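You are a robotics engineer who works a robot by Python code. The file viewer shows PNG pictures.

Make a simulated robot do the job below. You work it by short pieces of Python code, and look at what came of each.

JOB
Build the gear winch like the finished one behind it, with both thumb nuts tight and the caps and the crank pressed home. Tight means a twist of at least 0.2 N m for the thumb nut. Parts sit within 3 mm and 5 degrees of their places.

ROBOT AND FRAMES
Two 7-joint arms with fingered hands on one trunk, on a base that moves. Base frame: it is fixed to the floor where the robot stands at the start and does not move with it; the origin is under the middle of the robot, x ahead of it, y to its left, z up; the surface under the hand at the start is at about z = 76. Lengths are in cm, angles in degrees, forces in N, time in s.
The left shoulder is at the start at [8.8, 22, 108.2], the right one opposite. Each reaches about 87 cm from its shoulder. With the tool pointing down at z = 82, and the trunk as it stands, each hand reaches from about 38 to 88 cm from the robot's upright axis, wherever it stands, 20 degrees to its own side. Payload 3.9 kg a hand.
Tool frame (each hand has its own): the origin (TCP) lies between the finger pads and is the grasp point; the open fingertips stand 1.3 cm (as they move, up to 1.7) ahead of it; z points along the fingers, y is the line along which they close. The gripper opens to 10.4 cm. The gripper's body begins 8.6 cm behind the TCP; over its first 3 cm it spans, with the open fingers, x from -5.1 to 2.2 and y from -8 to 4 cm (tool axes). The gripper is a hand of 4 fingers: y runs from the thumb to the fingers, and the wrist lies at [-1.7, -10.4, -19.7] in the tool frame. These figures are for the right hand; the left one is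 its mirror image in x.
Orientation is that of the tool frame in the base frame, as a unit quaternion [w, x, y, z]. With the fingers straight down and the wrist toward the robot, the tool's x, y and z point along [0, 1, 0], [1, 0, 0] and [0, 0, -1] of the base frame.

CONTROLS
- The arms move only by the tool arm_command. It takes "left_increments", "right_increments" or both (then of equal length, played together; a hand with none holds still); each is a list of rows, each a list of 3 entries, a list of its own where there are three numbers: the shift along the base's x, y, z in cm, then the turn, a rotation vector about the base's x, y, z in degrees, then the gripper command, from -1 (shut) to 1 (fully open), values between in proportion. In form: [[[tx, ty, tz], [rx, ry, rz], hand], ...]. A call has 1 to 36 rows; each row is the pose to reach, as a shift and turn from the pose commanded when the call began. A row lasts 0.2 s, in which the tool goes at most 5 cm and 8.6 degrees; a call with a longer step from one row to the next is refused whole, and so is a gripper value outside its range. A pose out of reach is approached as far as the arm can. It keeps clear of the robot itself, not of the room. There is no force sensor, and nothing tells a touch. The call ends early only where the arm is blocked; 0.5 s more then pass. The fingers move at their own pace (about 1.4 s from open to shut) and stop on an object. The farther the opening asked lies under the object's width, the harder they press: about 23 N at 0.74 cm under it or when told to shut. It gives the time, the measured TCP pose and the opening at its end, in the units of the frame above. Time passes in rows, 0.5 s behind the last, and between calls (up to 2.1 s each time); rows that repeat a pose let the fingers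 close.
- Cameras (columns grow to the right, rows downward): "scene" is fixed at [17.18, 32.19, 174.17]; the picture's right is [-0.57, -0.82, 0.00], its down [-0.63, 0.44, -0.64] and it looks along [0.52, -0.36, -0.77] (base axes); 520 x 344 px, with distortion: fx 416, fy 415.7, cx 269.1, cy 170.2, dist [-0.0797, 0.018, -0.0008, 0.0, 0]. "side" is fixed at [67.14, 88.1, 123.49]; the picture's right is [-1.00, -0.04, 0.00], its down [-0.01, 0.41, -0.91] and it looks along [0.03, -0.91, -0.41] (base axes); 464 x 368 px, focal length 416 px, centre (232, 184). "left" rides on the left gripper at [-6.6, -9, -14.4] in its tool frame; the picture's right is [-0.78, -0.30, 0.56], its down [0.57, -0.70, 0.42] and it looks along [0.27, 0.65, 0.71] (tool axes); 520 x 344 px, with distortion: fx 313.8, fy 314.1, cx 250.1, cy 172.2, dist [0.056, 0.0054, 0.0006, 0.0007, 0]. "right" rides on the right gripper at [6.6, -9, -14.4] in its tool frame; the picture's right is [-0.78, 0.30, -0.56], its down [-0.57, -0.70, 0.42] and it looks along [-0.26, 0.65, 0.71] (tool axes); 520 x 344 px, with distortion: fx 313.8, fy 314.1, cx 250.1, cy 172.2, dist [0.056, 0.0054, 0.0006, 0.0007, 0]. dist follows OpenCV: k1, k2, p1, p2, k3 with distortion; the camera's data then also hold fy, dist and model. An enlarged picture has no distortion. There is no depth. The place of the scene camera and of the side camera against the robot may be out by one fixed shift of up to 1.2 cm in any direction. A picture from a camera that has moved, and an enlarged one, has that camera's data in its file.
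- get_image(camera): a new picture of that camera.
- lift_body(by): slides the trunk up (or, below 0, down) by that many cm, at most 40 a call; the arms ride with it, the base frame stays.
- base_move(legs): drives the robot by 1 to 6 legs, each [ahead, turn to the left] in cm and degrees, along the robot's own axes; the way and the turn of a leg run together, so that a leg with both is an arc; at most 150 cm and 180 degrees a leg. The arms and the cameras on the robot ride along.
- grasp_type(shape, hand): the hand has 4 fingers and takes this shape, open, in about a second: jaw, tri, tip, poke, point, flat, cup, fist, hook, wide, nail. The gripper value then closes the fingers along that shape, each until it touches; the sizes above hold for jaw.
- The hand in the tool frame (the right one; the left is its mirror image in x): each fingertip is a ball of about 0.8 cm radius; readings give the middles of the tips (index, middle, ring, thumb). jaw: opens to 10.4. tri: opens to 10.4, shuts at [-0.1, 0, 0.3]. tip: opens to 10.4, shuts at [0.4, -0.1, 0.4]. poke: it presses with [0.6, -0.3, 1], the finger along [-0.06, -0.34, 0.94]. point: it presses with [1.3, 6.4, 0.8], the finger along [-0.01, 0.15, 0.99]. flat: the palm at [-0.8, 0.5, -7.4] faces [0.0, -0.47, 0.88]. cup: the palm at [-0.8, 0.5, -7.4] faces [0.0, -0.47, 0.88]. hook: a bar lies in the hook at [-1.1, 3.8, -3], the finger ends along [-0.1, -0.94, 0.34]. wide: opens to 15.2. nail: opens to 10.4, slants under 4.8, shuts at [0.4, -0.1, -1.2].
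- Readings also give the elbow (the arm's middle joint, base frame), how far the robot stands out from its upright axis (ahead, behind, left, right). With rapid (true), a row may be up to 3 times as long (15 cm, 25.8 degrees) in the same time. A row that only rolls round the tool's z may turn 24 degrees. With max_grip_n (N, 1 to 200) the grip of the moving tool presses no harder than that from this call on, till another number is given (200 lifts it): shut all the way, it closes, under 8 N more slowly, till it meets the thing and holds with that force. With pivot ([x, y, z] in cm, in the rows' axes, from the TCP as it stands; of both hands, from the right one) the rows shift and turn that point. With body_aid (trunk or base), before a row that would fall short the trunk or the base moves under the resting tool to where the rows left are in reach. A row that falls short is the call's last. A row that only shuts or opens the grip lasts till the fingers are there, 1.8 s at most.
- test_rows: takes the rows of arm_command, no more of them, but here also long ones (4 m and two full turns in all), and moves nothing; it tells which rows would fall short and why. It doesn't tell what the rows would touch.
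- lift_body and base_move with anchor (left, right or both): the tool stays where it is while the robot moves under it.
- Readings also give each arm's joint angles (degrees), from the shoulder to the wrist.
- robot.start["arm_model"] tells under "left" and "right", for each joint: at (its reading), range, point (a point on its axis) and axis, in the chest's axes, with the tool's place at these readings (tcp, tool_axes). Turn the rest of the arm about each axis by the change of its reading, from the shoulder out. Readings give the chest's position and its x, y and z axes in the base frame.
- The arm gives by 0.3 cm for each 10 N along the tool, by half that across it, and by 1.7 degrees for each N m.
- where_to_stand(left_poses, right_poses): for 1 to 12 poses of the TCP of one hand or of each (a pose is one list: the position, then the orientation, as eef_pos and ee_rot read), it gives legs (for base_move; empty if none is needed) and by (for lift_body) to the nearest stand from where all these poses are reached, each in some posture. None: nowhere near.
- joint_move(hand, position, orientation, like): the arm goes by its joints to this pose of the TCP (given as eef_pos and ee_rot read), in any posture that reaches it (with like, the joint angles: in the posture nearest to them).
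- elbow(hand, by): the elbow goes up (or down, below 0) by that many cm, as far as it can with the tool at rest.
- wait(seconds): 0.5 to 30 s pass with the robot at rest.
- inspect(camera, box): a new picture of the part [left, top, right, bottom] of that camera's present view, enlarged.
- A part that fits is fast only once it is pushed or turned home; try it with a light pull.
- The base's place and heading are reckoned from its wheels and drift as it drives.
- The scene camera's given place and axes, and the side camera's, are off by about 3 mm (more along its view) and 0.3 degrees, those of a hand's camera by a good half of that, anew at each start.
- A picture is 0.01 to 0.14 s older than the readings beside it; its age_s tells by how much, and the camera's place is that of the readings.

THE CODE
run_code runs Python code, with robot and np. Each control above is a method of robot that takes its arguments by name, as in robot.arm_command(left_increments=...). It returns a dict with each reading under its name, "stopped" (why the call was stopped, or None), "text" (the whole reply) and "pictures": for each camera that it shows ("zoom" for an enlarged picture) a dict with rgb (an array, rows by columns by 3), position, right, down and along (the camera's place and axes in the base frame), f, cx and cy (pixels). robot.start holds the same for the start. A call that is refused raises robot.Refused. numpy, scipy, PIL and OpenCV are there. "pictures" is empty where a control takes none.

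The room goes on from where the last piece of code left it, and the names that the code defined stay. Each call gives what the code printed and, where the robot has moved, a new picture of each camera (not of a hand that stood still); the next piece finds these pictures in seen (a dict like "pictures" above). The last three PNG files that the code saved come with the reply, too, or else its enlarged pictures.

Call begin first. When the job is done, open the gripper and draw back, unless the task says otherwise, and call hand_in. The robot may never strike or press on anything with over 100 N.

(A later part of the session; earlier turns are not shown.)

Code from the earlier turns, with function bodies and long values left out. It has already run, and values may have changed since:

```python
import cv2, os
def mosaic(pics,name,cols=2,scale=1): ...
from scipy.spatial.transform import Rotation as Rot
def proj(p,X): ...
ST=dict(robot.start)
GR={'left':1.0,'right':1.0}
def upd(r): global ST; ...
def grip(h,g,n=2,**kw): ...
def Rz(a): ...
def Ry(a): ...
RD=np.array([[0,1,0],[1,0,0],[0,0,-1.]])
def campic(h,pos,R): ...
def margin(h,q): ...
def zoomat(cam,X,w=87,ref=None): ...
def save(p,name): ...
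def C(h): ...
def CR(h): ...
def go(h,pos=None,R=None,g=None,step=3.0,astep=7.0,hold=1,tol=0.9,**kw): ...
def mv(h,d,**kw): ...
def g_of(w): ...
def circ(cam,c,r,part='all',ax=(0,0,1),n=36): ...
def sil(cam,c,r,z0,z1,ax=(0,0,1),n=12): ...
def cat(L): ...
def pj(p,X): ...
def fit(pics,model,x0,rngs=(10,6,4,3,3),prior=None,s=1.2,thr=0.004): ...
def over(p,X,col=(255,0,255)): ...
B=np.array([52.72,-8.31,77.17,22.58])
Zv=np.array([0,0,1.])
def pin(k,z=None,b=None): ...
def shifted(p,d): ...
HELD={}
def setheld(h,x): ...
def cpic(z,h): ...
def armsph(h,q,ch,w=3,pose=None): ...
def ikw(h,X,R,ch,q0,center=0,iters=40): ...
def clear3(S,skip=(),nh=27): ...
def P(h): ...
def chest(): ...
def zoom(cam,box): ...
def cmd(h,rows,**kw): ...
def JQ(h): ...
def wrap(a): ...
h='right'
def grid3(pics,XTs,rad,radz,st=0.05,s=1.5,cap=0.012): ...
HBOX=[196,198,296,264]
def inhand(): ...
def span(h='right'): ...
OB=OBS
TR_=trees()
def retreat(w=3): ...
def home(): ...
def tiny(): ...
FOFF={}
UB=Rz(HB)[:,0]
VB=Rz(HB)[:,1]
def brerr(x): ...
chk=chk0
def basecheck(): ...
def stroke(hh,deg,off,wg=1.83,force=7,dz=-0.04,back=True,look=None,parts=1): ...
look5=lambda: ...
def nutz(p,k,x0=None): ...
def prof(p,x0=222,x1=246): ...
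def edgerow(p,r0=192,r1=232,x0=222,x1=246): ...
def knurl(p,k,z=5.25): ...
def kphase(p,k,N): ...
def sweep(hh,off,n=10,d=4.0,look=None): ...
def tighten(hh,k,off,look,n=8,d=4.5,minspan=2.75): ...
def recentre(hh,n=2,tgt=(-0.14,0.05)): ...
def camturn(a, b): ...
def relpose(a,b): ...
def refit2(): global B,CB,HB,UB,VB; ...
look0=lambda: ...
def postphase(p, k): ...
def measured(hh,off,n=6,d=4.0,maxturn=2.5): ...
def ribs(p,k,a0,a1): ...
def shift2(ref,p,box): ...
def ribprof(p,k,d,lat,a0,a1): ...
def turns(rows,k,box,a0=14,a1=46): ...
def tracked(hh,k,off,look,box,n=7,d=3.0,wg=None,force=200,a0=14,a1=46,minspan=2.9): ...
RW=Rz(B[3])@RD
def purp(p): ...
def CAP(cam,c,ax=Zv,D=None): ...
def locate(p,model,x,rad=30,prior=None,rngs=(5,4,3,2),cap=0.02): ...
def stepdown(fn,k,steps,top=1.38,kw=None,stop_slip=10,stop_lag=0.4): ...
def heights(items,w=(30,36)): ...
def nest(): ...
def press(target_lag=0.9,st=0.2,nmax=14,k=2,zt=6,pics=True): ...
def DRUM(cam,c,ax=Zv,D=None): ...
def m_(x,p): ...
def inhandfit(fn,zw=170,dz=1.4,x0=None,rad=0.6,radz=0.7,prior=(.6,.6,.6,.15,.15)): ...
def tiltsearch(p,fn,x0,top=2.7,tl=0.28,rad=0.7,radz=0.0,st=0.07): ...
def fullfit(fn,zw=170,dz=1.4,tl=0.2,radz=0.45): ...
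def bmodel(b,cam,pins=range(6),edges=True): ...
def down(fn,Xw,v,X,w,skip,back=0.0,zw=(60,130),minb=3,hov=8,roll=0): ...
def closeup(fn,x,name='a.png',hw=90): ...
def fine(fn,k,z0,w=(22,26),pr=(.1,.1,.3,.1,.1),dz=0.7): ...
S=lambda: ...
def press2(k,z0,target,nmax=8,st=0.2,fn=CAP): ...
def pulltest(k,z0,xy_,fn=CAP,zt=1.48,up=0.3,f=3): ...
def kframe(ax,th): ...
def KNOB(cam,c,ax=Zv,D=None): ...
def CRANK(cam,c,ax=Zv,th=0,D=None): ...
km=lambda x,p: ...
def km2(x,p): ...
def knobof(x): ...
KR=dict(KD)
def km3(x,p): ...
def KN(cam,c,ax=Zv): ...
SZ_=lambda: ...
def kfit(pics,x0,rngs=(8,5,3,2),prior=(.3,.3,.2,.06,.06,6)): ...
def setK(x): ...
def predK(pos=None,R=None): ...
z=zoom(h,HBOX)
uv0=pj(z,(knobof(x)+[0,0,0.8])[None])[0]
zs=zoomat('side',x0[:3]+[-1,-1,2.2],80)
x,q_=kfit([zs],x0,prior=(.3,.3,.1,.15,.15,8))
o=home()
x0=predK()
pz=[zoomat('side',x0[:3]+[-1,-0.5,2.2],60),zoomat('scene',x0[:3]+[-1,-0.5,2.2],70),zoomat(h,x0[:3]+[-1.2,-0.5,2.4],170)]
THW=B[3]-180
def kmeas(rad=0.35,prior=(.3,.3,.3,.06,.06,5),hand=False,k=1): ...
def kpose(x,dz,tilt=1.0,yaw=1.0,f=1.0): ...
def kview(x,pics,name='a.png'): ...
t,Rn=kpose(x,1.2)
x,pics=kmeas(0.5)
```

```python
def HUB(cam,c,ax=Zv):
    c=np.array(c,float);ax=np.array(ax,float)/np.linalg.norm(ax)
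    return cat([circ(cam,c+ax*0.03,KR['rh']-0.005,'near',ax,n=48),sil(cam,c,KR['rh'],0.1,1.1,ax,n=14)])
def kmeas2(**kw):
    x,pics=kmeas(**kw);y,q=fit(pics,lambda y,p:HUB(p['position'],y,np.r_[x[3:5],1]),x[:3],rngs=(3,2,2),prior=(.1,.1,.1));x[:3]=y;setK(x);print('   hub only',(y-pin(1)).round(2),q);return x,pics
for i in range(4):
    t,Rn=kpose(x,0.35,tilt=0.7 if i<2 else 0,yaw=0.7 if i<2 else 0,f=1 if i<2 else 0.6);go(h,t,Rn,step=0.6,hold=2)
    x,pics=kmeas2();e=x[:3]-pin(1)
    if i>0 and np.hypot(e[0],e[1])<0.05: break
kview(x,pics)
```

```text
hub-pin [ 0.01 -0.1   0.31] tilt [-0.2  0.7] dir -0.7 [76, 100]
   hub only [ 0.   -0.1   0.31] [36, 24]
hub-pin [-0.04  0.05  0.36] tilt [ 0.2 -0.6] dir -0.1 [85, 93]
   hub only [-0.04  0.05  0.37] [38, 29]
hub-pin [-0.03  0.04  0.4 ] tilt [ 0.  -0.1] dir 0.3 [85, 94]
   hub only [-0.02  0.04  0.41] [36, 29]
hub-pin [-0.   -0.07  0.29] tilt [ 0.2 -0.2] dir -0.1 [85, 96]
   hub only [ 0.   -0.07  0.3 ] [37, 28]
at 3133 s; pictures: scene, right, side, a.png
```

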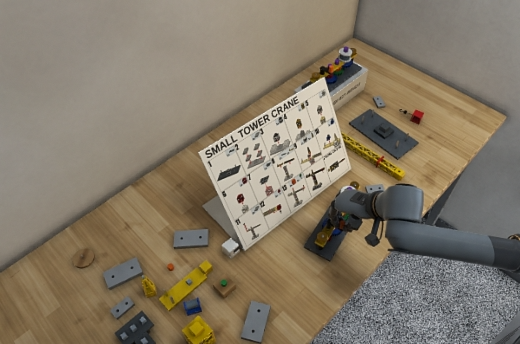

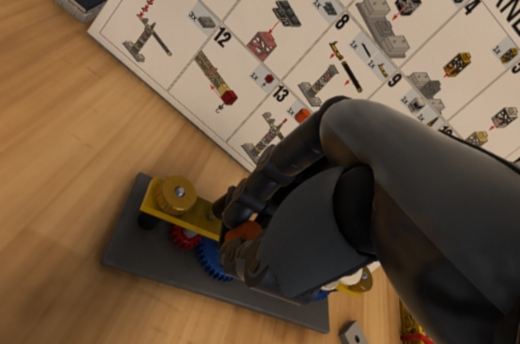

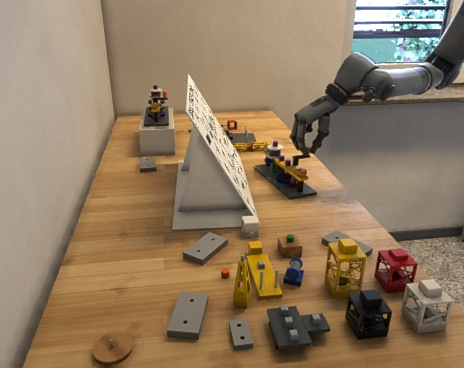

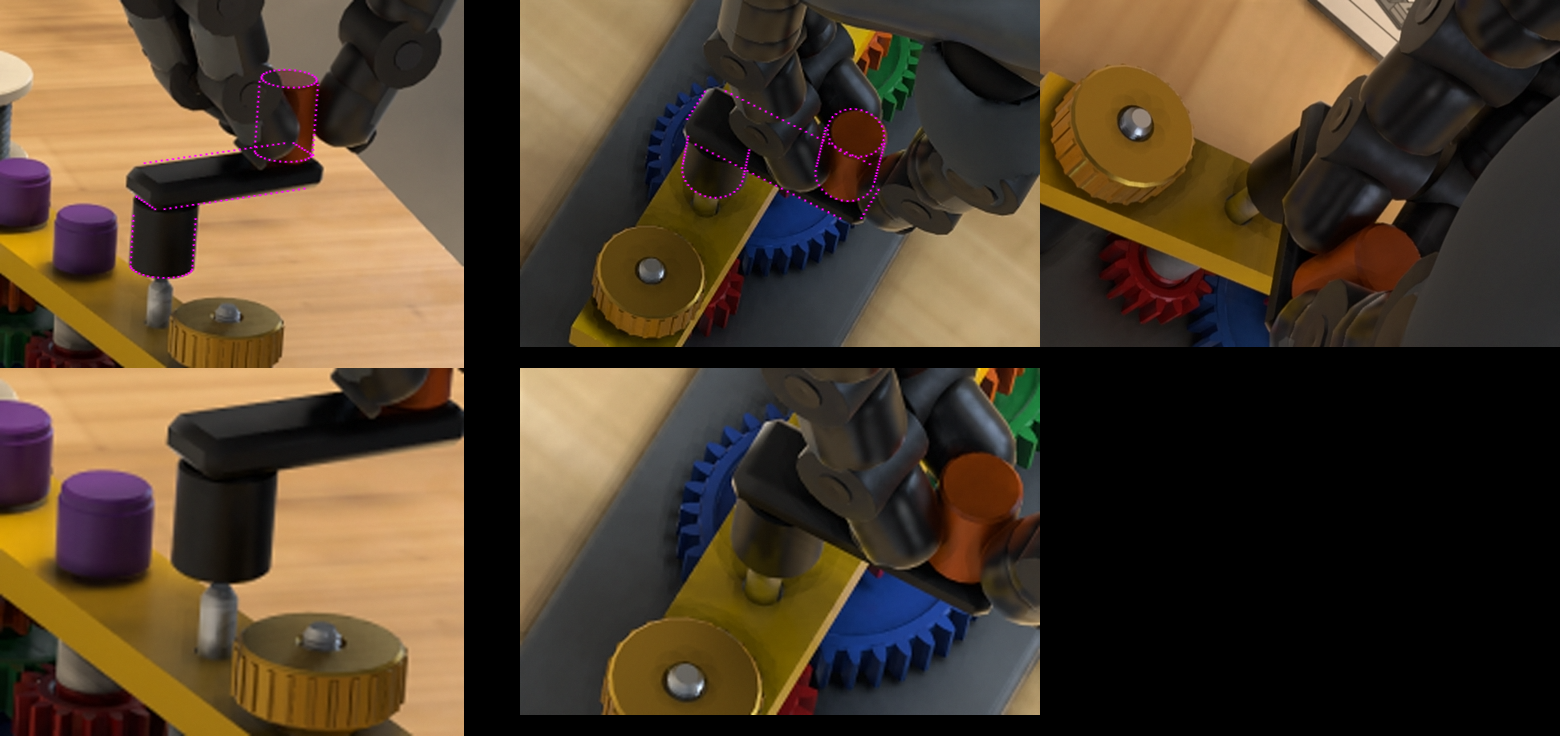

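```python
mv(h,[-0.015,0.05,-0.12],step=0.15,hold=2);x,pics=kmeas2(rad=0.2)
e=x[:3]-pin(1)
if np.hypot(e[0]+0.02,e[1])<0.1:
    for dz in (e[2]+0.15,0.25,0.25,0.25):
        zexp=x[2]-dz;mv(h,[0,0,-dz],step=0.12,hold=2);print('lag',round(P(h)[2]-C(h)[2],2),span(),end=' ');x,pics=kmeas2(rad=0.25)
        if x[2]-zexp>0.18 or np.degrees(np.hypot(x[3],x[4]))>3.5: print('resists');break
kview(x,pics)
```

```text
hub-pin [ 0.   -0.01  0.21] tilt [ 0.2 -0.1] dir 0.2 [88, 92]
   hub only [ 0.01 -0.02  0.21] [38, 29]
lag 0.06 2.24 hub-pin [-0.04  0.06 -0.09] tilt [-0.2  0.2] dir 0.3 [73, 99]
   hub only [-0.05  0.06 -0.09] [35, 31]
lag 0.08 2.24 hub-pin [ 0.01  0.09 -0.39] tilt [ 0.3 -0.6] dir 0.2 [78, 98]
   hub only [ 0.02  0.08 -0.37] [42, 25]
lag 0.07 2.24 hub-pin [-0.01  0.08 -0.68] tilt [ 0.2 -0.4] dir 0.2 [77, 97]
   hub only [-0.    0.08 -0.67] [37, 28]
lag -0.09 2.24 hub-pin [-0.04  0.09 -0.95] tilt [-0.5 -2. ] dir 0.9 [69, 101]
   hub only [-0.03  0.07 -0.93] [35, 30]
at 3138 s; pictures: scene, right, side, a.png
```

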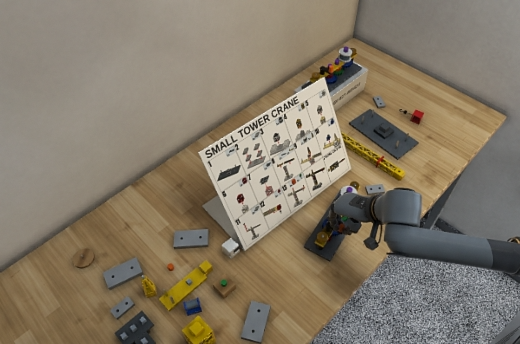

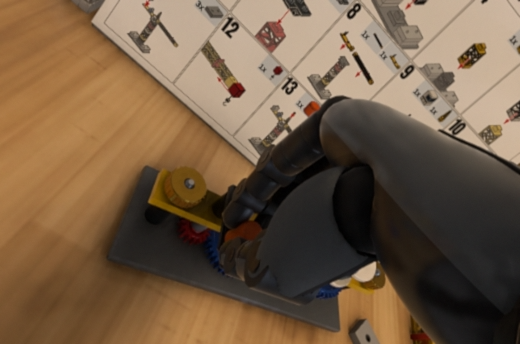

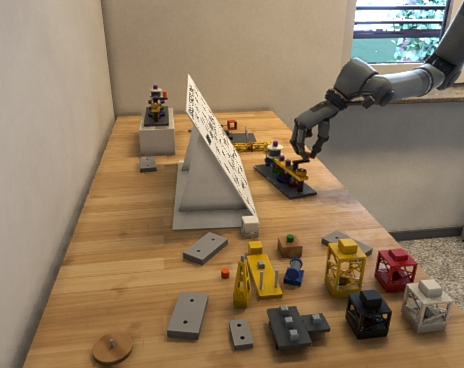

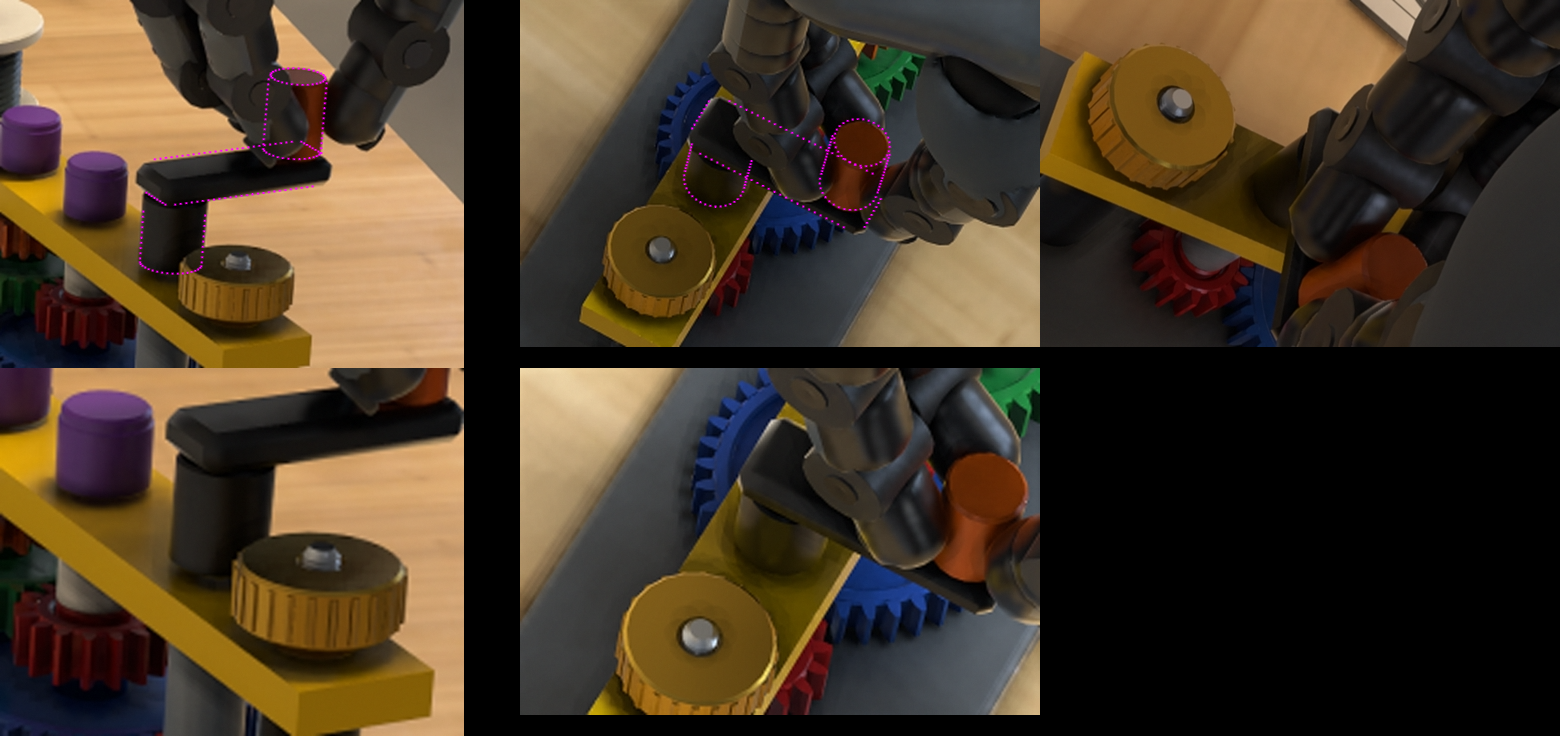

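```python
mv(h,[0,-0.03,-0.13],step=0.1,hold=2);x,pics=kmeas2(rad=0.15);xk=x.copy()
grip(h,g_of(2.6),4);mv(h,[0,0,3],step=0.6,hold=1);go(h,[C(h)[0],C(h)[1],94],step=2);go(h,[50,-22,96],RW)
def kfine(x0):
    m=0.5*(x0[:3]+knobof(x0))+[0,0,0.8];pics=[shifted(zoomat(c,m,w_),FOFF[c]) for c,w_ in(('side',36),('scene',42))]
    x,q=fit(pics,km,x0,rngs=(14,10,7,5,3,2),prior=(.1,.1,.2,.1,.1,8),s=1.5);print('height',round(x[2]-B[2],3),(x[:2]-pin(1)[:2]).round(2),'tilt',np.degrees(x[3:5]).round(1),'dir',round(wrap(x[5]-THW),1),q);return x,pics
xk,pics=kfine(xk)
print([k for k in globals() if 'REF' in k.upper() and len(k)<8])
mosaic([over(p,km(xk,p)[0]) for p in pics]+[zoom('scene',[300,40,370,86]),zoom('side',[135,78,185,118])],'a.png',cols=2,scale=1.4)
```

```text
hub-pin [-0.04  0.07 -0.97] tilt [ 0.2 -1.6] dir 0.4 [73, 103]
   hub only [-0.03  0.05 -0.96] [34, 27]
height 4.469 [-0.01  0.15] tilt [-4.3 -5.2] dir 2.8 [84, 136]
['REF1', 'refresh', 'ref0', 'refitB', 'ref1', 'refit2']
at 3145 s; pictures: scene, right, side, a.png
```

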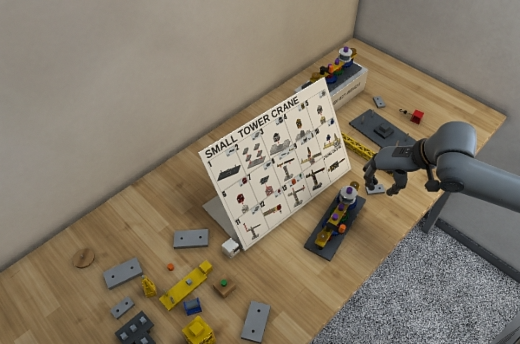

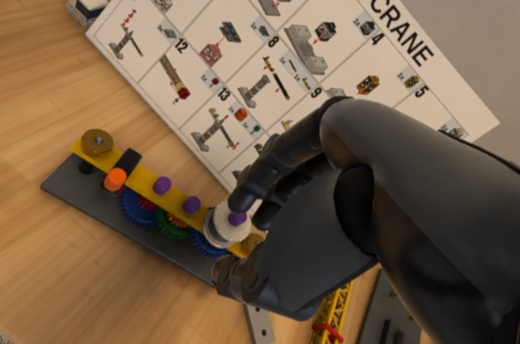

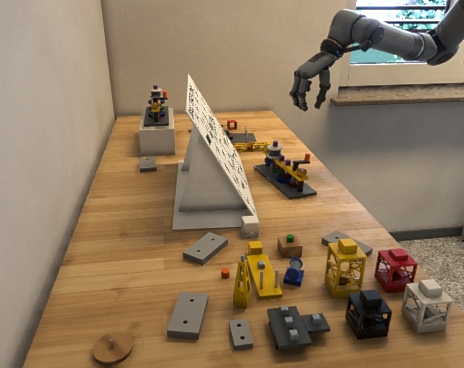

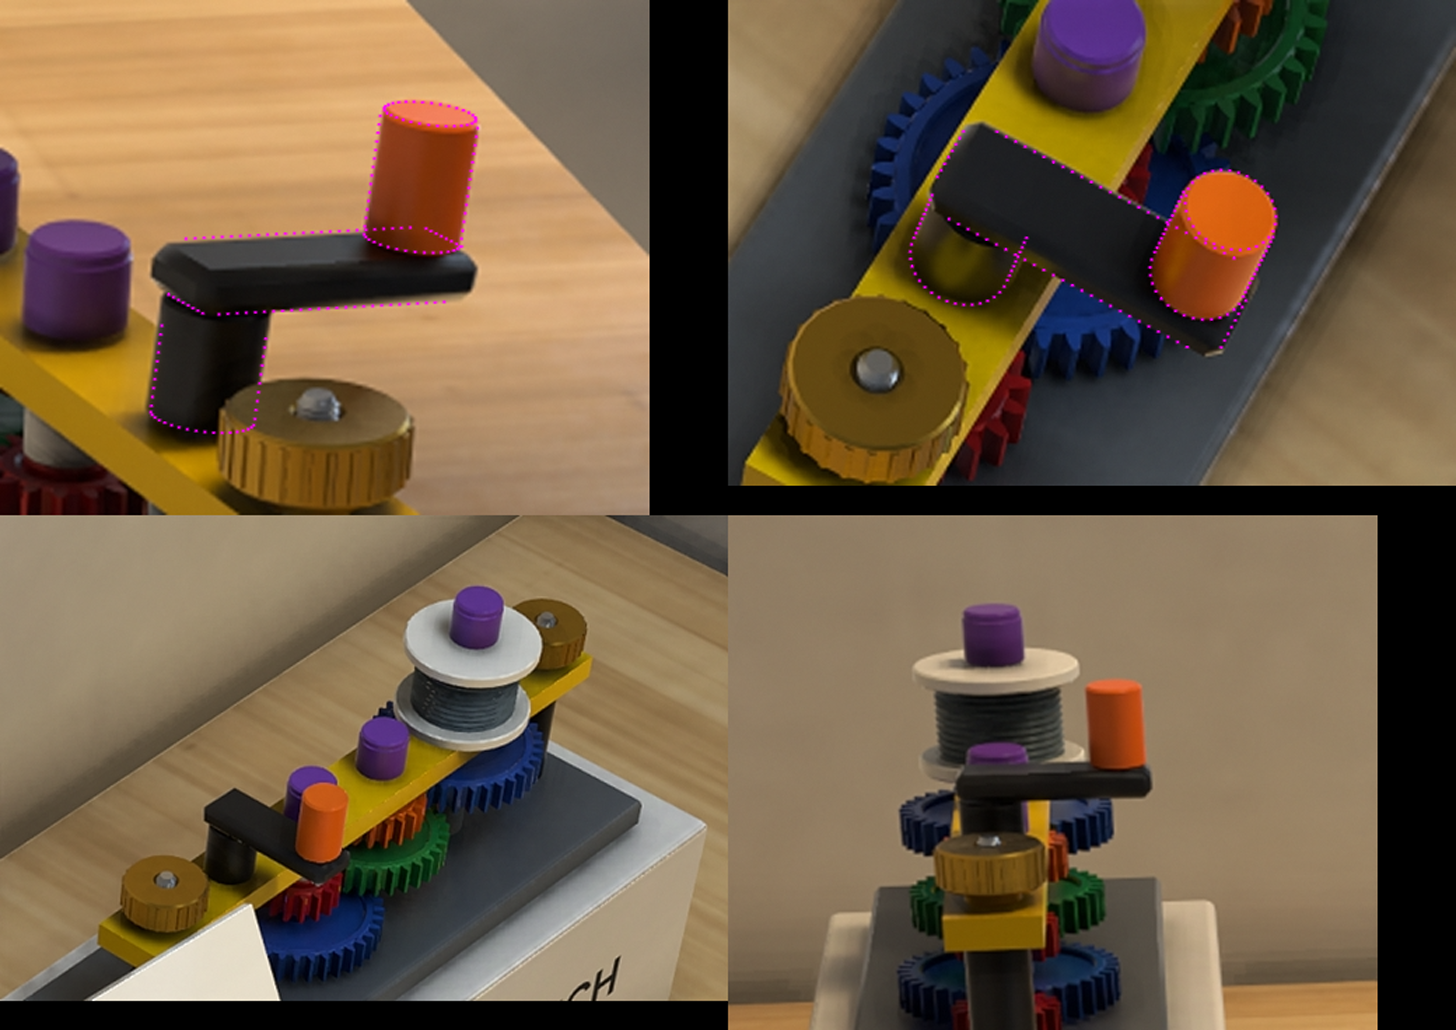

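```python
grip(h,g_of(4.5),4,max_grip_n=200);F=np.array(ST['right_fingertips']);print(F)
FM=(F[0]+F[1])/2
def ktop(x):
    u,v_,a=kframe([x[3],x[4],1.],x[5]);return x[:3]+a*(KR['hh']+KR['t'])
T0=ktop(xk);print(T0)
t=T0-RW@np.r_[FM[:2],0]-VB*0.15;t[2]=T0[2]+1.05+1.0
go(h,t+[0,0,4],RW,step=2);go(h,t,step=0.8,hold=2)
z=cpic(zoomat(h,T0+[-1,-0.5,0],170),h)
xc,q_=locate(z,lambda y,p:km(np.r_[y[:2],xk[2:]],p),xk[:2],35);print('in C frame',xc-xk[:2],q_)
mosaic([over(z,km(np.r_[xc,xk[2:]],z)[0]),zoomat('side',T0+[-1,0,0.5],44),zoomat('scene',T0+[-1,0,0.5],50)],'a.png',cols=3);print(P(h)-C(h),ST['right_fingertips'])
```

```text
[[ 1.01  3.01  0.39]
 [-1.12  2.94  0.4 ]
 [-3.02 -0.62 -5.39]
 [-0.01 -3.11  0.31]]
[ 54.04 -11.61  84.2 ]
in C frame [0.26 0.11] [78]
[-0.04 -0.23  0.01] [[1.01, 3.01, 0.39], [-1.12, 2.94, 0.4], [-3.02, -0.62, -5.39], [-0.01, -3.11, 0.31]]
at 3150 s; pictures: scene, right, side, a.png
```

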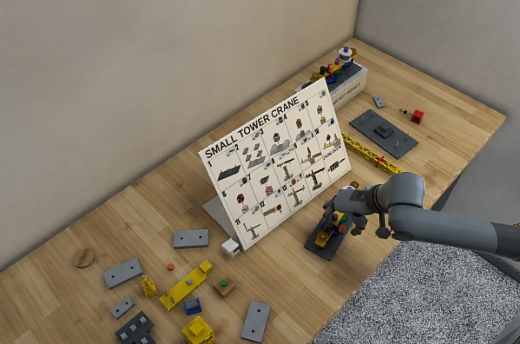

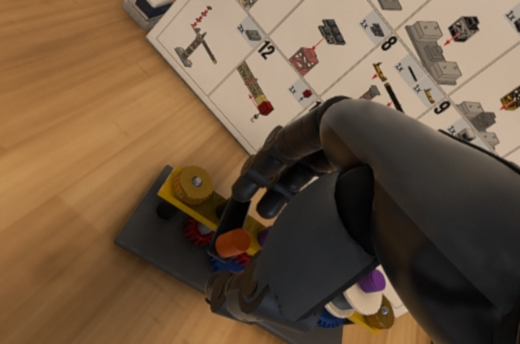

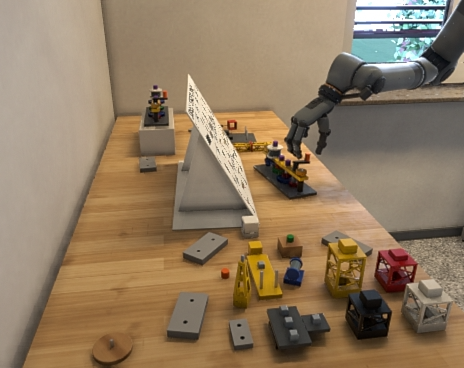

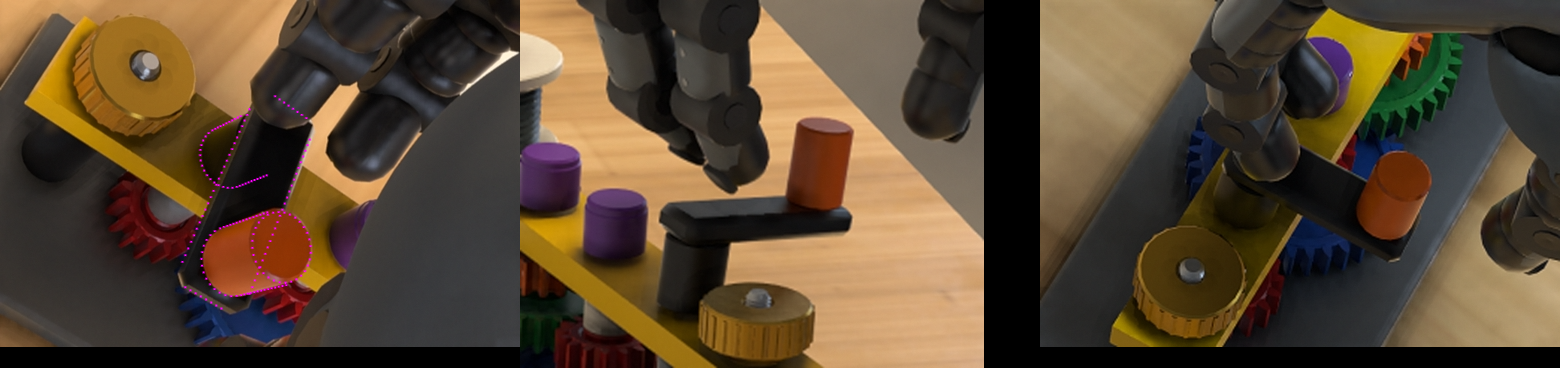

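```python
mv(h,[0.26,0.11,0],hold=2);mv(h,[0,0,-0.6],step=0.3,hold=2)
def kstep(d,x):
    d=np.array(d,float);r=cmd(h,[[(d*0.5).tolist(),[0,0,0],GR[h]],[d.tolist(),[0,0,0],GR[h]],[d.tolist(),[0,0,0],GR[h]]]);lag=P(h)-C(h);F=np.array(ST['right_fingertips'])[[0,1]]
    m=0.5*(x[:3]+knobof(x))+[0,0,0.8];pics=[shifted(zoomat(c,m,w_),FOFF[c]) for c,w_ in(('side',36),('scene',42))]
    x,q=fit(pics,km,x,rngs=(12,8,5,3,2),prior=(.05,.05,.05,.1,.1,8),s=1.5);tl=np.r_[x[3:5],0]
    print('Cz',round(C(h)[2],2),'lag',lag.round(2),'F',F.round(2).tolist(),'h',round(x[2]-B[2],2),'lean along V,U',np.degrees([tl@VB,tl@UB]).round(1),'dir',round(wrap(x[5]-THW),1),q,r.get('stopped'));return x,pics,lag
for i in range(5):
    xk,pics,lag=kstep([0,0,-0.17],xk)
    if lag[2]>0.17: break
mosaic([over(p,km(xk,p)[0]) for p in pics]+[zoomat(h,T0,120)]+pics,'a.png',cols=3)
```

```text
Cz 85.48 lag [ 0.05 -0.16  0.08] F [[1.01, 3.01, 0.39], [-1.12, 2.94, 0.4]] h 4.47 lean along V,U [-6.2  3.5] dir 2.9 [74, 117] None
Cz 85.31 lag [-0.14 -0.05  0.19] F [[1.01, 3.01, 0.39], [-1.12, 2.94, 0.4]] h 4.43 lean along V,U [-3.   1.2] dir 1.0 [79, 121] None
at 3153 s; pictures: scene, right, side, a.png
```

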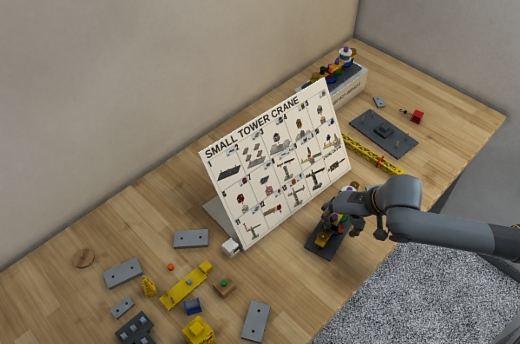

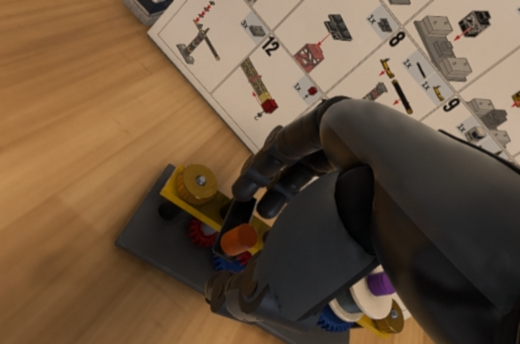

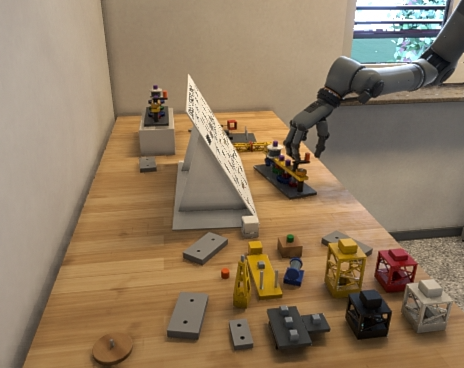

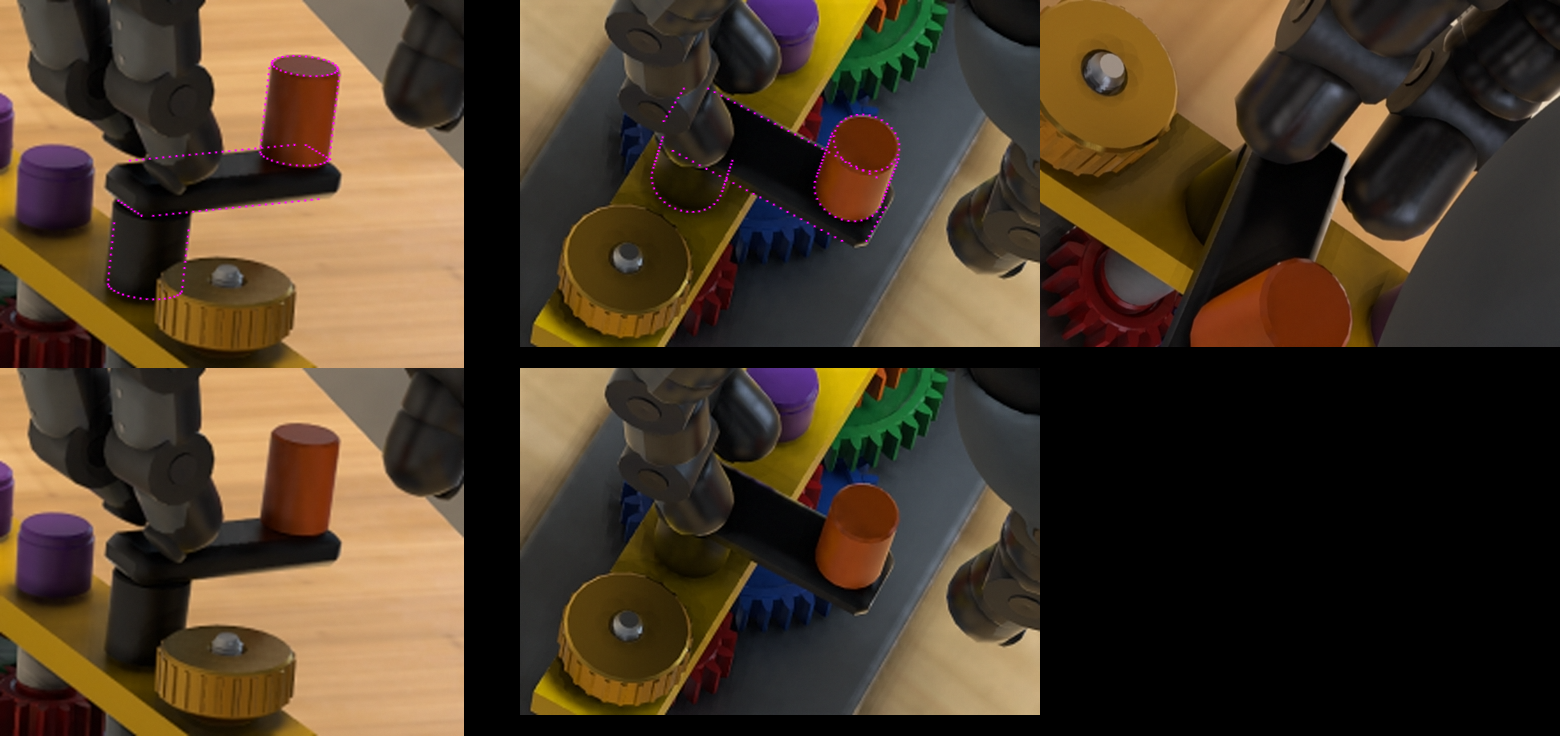

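```python
for i in range(6):
    tl=np.r_[xk[3:5],0];d=-np.clip(tl*2.6*0.7,-0.1,0.1)
    xk,pics,lag=kstep([d[0],d[1],-0.15],xk)
    if lag[2]>0.85: break
mosaic([over(p,km(xk,p)[0]) for p in pics]+[zoomat(h,T0,120)]+pics,'a.png',cols=3)
```

```text
Cz 85.16 lag [-0.04 -0.18  0.3 ] F [[1.01, 3.01, 0.39], [-1.12, 2.94, 0.4]] h 4.45 lean along V,U [-0.4  2.1] dir 1.0 [81, 120] None
Cz 85.01 lag [-0.01 -0.23  0.44] F [[1.01, 3.01, 0.39], [-1.12, 2.94, 0.4]] h 4.43 lean along V,U [-0.3  2.2] dir 0.9 [75, 124] None
Cz 84.86 lag [ 0.03 -0.28  0.58] F [[0.84, 3.08, 0.36], [-1.12, 2.94, 0.4]] h 4.43 lean along V,U [-0.3  2.4] dir 0.8 [79, 124] None
Cz 84.71 lag [ 0.25 -0.27  0.71] F [[0.88, 2.87, 0.45], [-1.12, 2.94, 0.4]] h 4.44 lean along V,U [-0.2  2. ] dir 1.0 [79, 117] None
Cz 84.56 lag [ 0.3  -0.3   0.82] F [[0.88, 2.87, 0.45], [-1.12, 2.94, 0.4]] h 4.43 lean along V,U [-0.2  2.1] dir 0.9 [79, 120] None
Cz 84.41 lag [ 0.16 -0.17  0.93] F [[0.92, 3.02, 0.41], [-1.12, 2.94, 0.4]] h 4.43 lean along V,U [-0.1  1.9] dir 1.0 [78, 121] None
at 3158 s; pictures: scene, side, a.png
```

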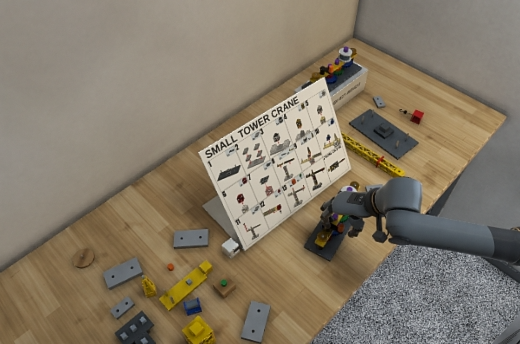

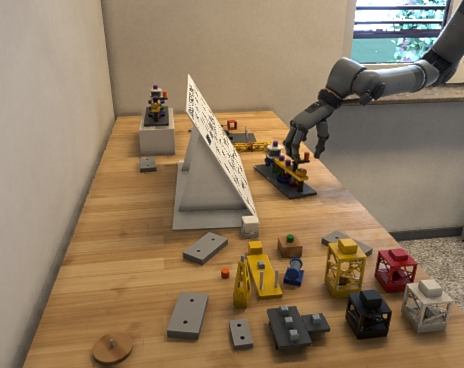

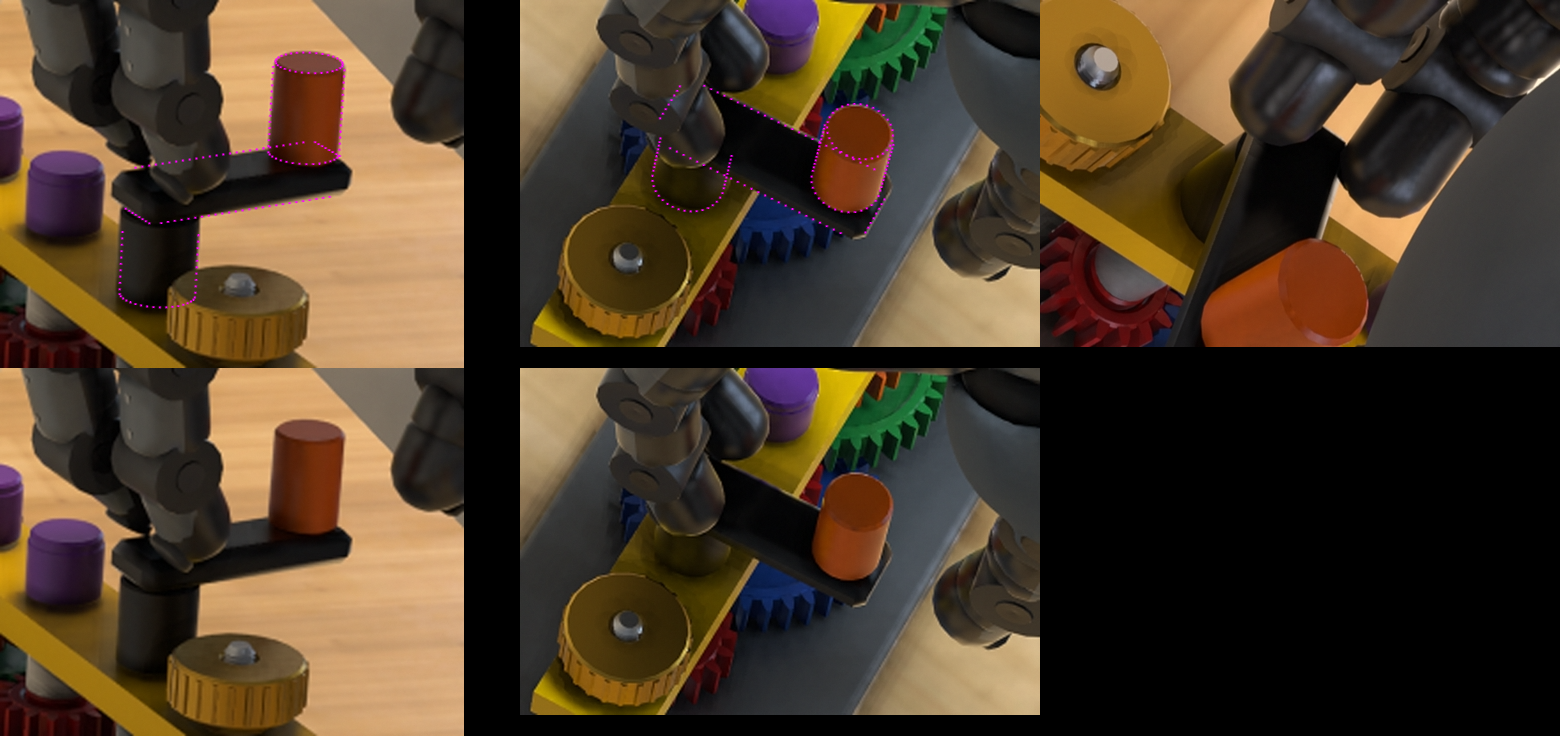

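```python
xk,pics,lag=kstep(UB*0.3,xk)
cmd(h,[[[0,0,0],[0,0,0],GR[h]]]*2)
mv(h,[0,0,1.8],step=0.35,hold=1,tol=2);go(h,[C(h)[0],C(h)[1],94],step=2);go(h,[50,-22,96],RW)
xk,pics=kfine(xk)
o,ims=heights([(CAP,2,4.39),(CAP,3,4.39),(CAP,4,7.25)])
mosaic([over(p,km(xk,p)[0]) for p in pics]+pics,'a.png',cols=2,scale=1.4)
```

```text
Cz 84.41 lag [0.08 0.1  0.92] F [[1.04, 3.05, 0.33], [-1.12, 2.94, 0.4]] h 4.44 lean along V,U [-0.2  1.9] dir 1.2 [80, 120] None
height 4.451 [-0.04  0.11] tilt [ 0.6 -2.1] dir 0.9 [82, 142]
2 height 4.462 [-0.02  0.01] [0.4 0. ] [65, 58]
3 height 4.457 [-0.    0.01] [ 0.1 -0. ] [71, 63]
4 height 7.292 [-0.02  0.05] [0.2 0. ] [61, 63]
at 3163 s; pictures: scene, right, side, a.png
```

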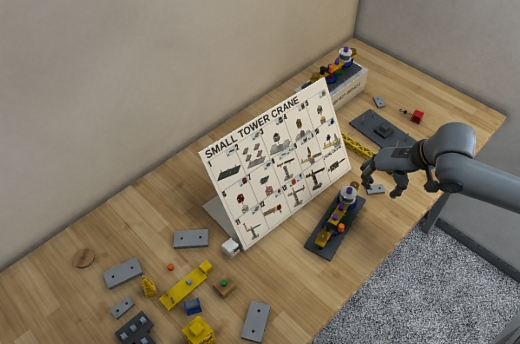

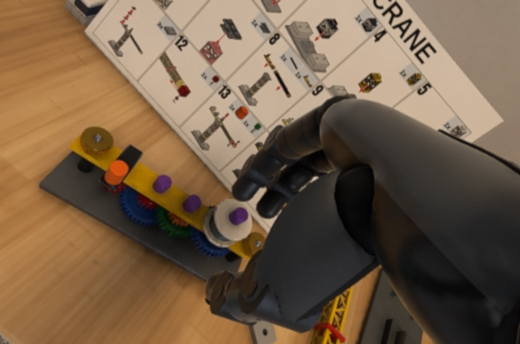

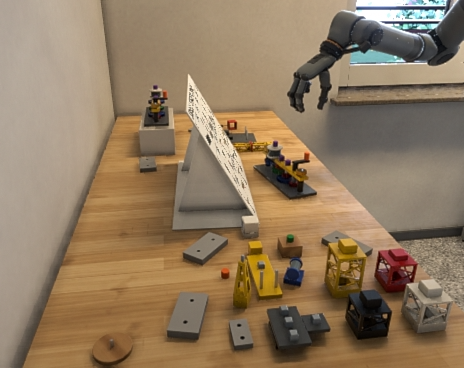

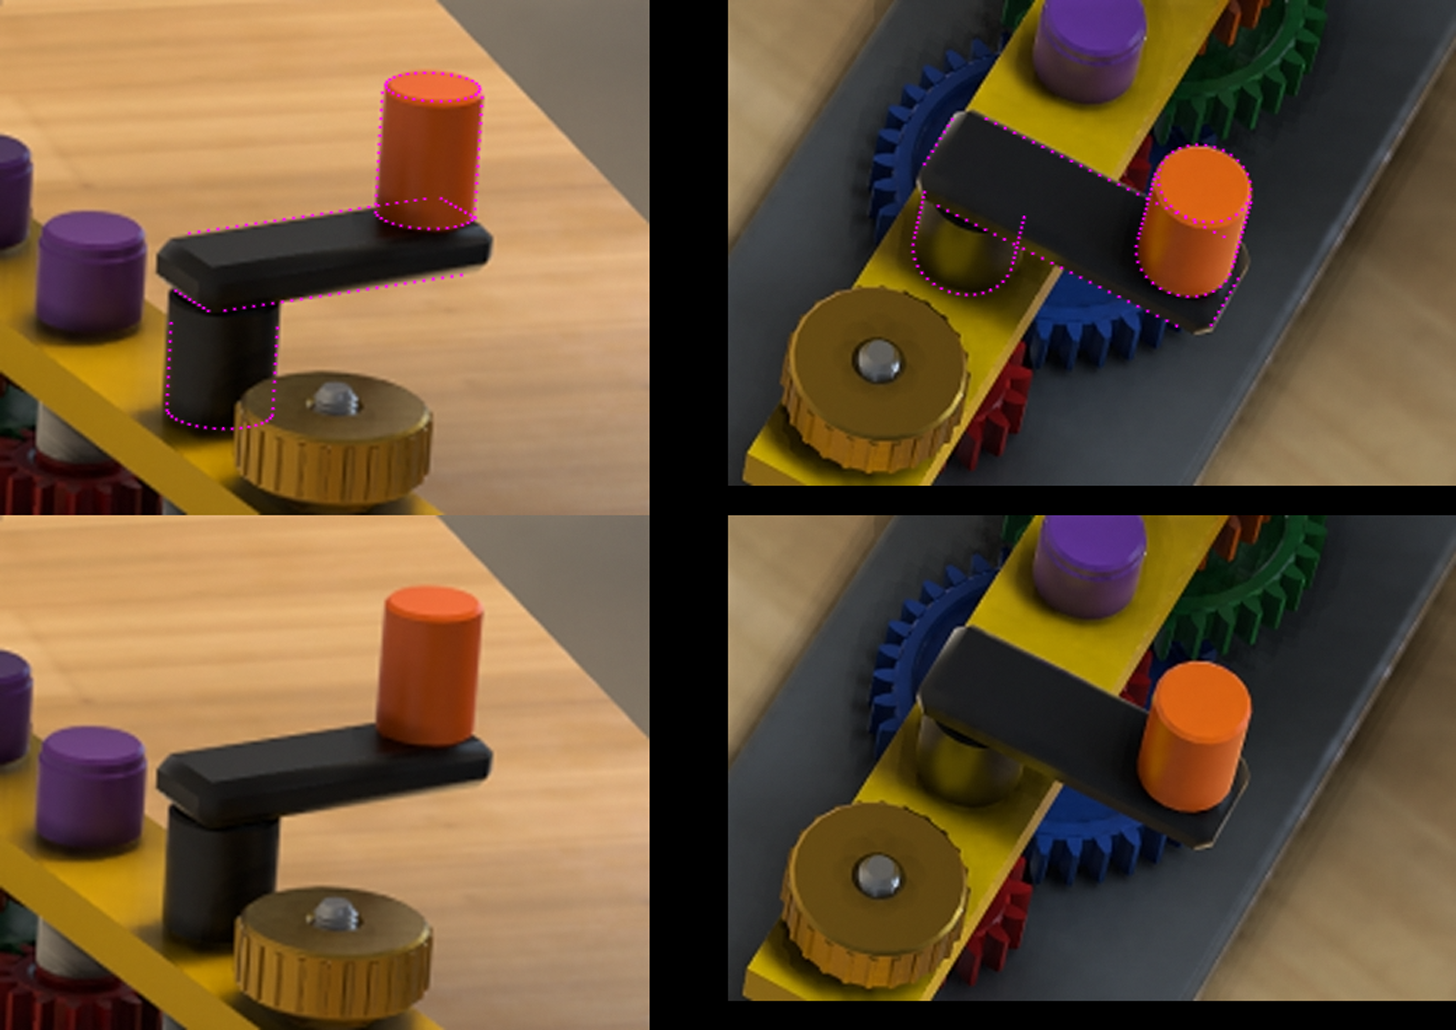

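```python
grip(h,g_of(2.8),2)
Rv=Rz(30)@Ry(-42)@RD;tv=np.array([52.,-30.,90.])
qv,e=ikw(h,tv,Rv,chest(),JQ(h));print(qv.round(0),e,margin(h,qv))
S_=armsph(h,qv,chest(),3);print('lowest',(S_[:,2]-S_[:,3]).min().round(1),clear3(S_))
cp=campic(h,tv,Rv);print(cp['position'],[np.round(proj(cp,pin(k,3))) for k in (0,2,5)])
tiny()
```

```text
[-15.  66. -29. 107.  47.  19.   2.] 0.0011358206085370548 36.85717867475748
lowest 87.4 (56.8, 8.4, 'winch', 19.8)
[ 34.7  -32.59  94.83] [array([-41., 149.]), array([ 45., 203.]), array([168., 282.])]
at 3165 s; pictures: scene, right, side, t.png
```

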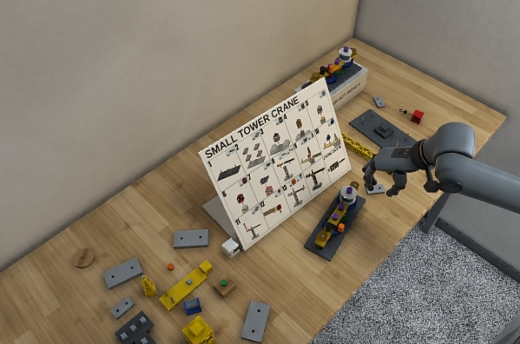

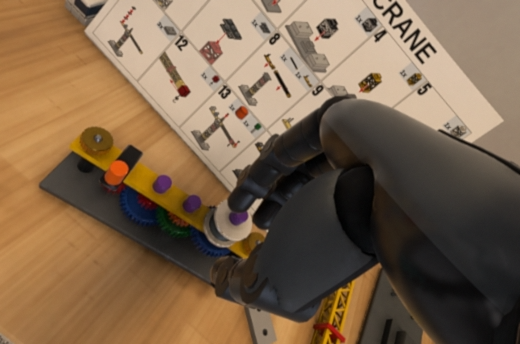

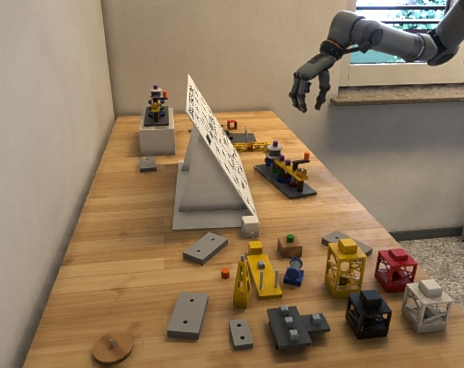

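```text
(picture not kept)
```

```python
Rv=Rz(35)@Ry(-22)@RD;tv=np.array([48.,-28.,84.5])
qv,e=ikw(h,tv,Rv,chest(),JQ(h));print(qv.round(0),e,margin(h,qv))
S_=armsph(h,qv,chest(),3);c3=clear3(S_);print('lowest',(S_[:,2]-S_[:,3]).min().round(1),c3)
cp=campic(h,tv,Rv);print(cp['position'],[np.round(proj(cp,pin(k,3))) for k in (0,2,5)])
assert e<0.1 and c3[1]>4
go(h,[48,-28,94],Rv,step=2);go(h,tv,step=1.5,hold=2)
zs=[zoomat(h,pin(k,4),150) for k in (1,3,4)]
cam=zs[0]['position'];ce=pin(2,4)+UB*2;al=ce-cam;al/=np.linalg.norm(al);rt=np.cross(al,Zv);rt/=np.linalg.norm(rt);dn=np.cross(al,rt)
uu,vv=np.meshgrid(np.arange(1400)-700,np.arange(800)-400);Dn=(al+uu[...,None]/1500*rt+vv[...,None]/1500*dn).reshape(-1,3)
out=np.zeros((800,1400,3),np.uint8)
for p in [zoom(h,[0,60,330,280])]+zs:
    uv=pj(p,cam+Dn*25).astype(np.float32).reshape(800,1400,2);H_,W_=p['rgb'].shape[:2];m=(uv[...,0]>2)&(uv[...,0]<W_-3)&(uv[...,1]>2)&(uv[...,1]<H_-3)
    out[m]=cv2.remap(np.ascontiguousarray(p['rgb']),uv[...,0],uv[...,1],cv2.INTER_CUBIC)[m]
save(out,'a.png');mosaic([zoomat('side',pin(2,4)+UB*2,85)],'b.png',scale=2)
```

```text
[-14.  66. -28. 113.  59.  -6. -11.] 0.011414257468401825 30.948533216501062
lowest 82.5 (59.4, 7.1, 'winch', 17.5)
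[ 33.15 -30.57  94.61] [array([117.,  80.]), array([177., 132.]), array([270., 214.])]
at 3168 s; pictures: scene, right, side, a.png, b.png
```

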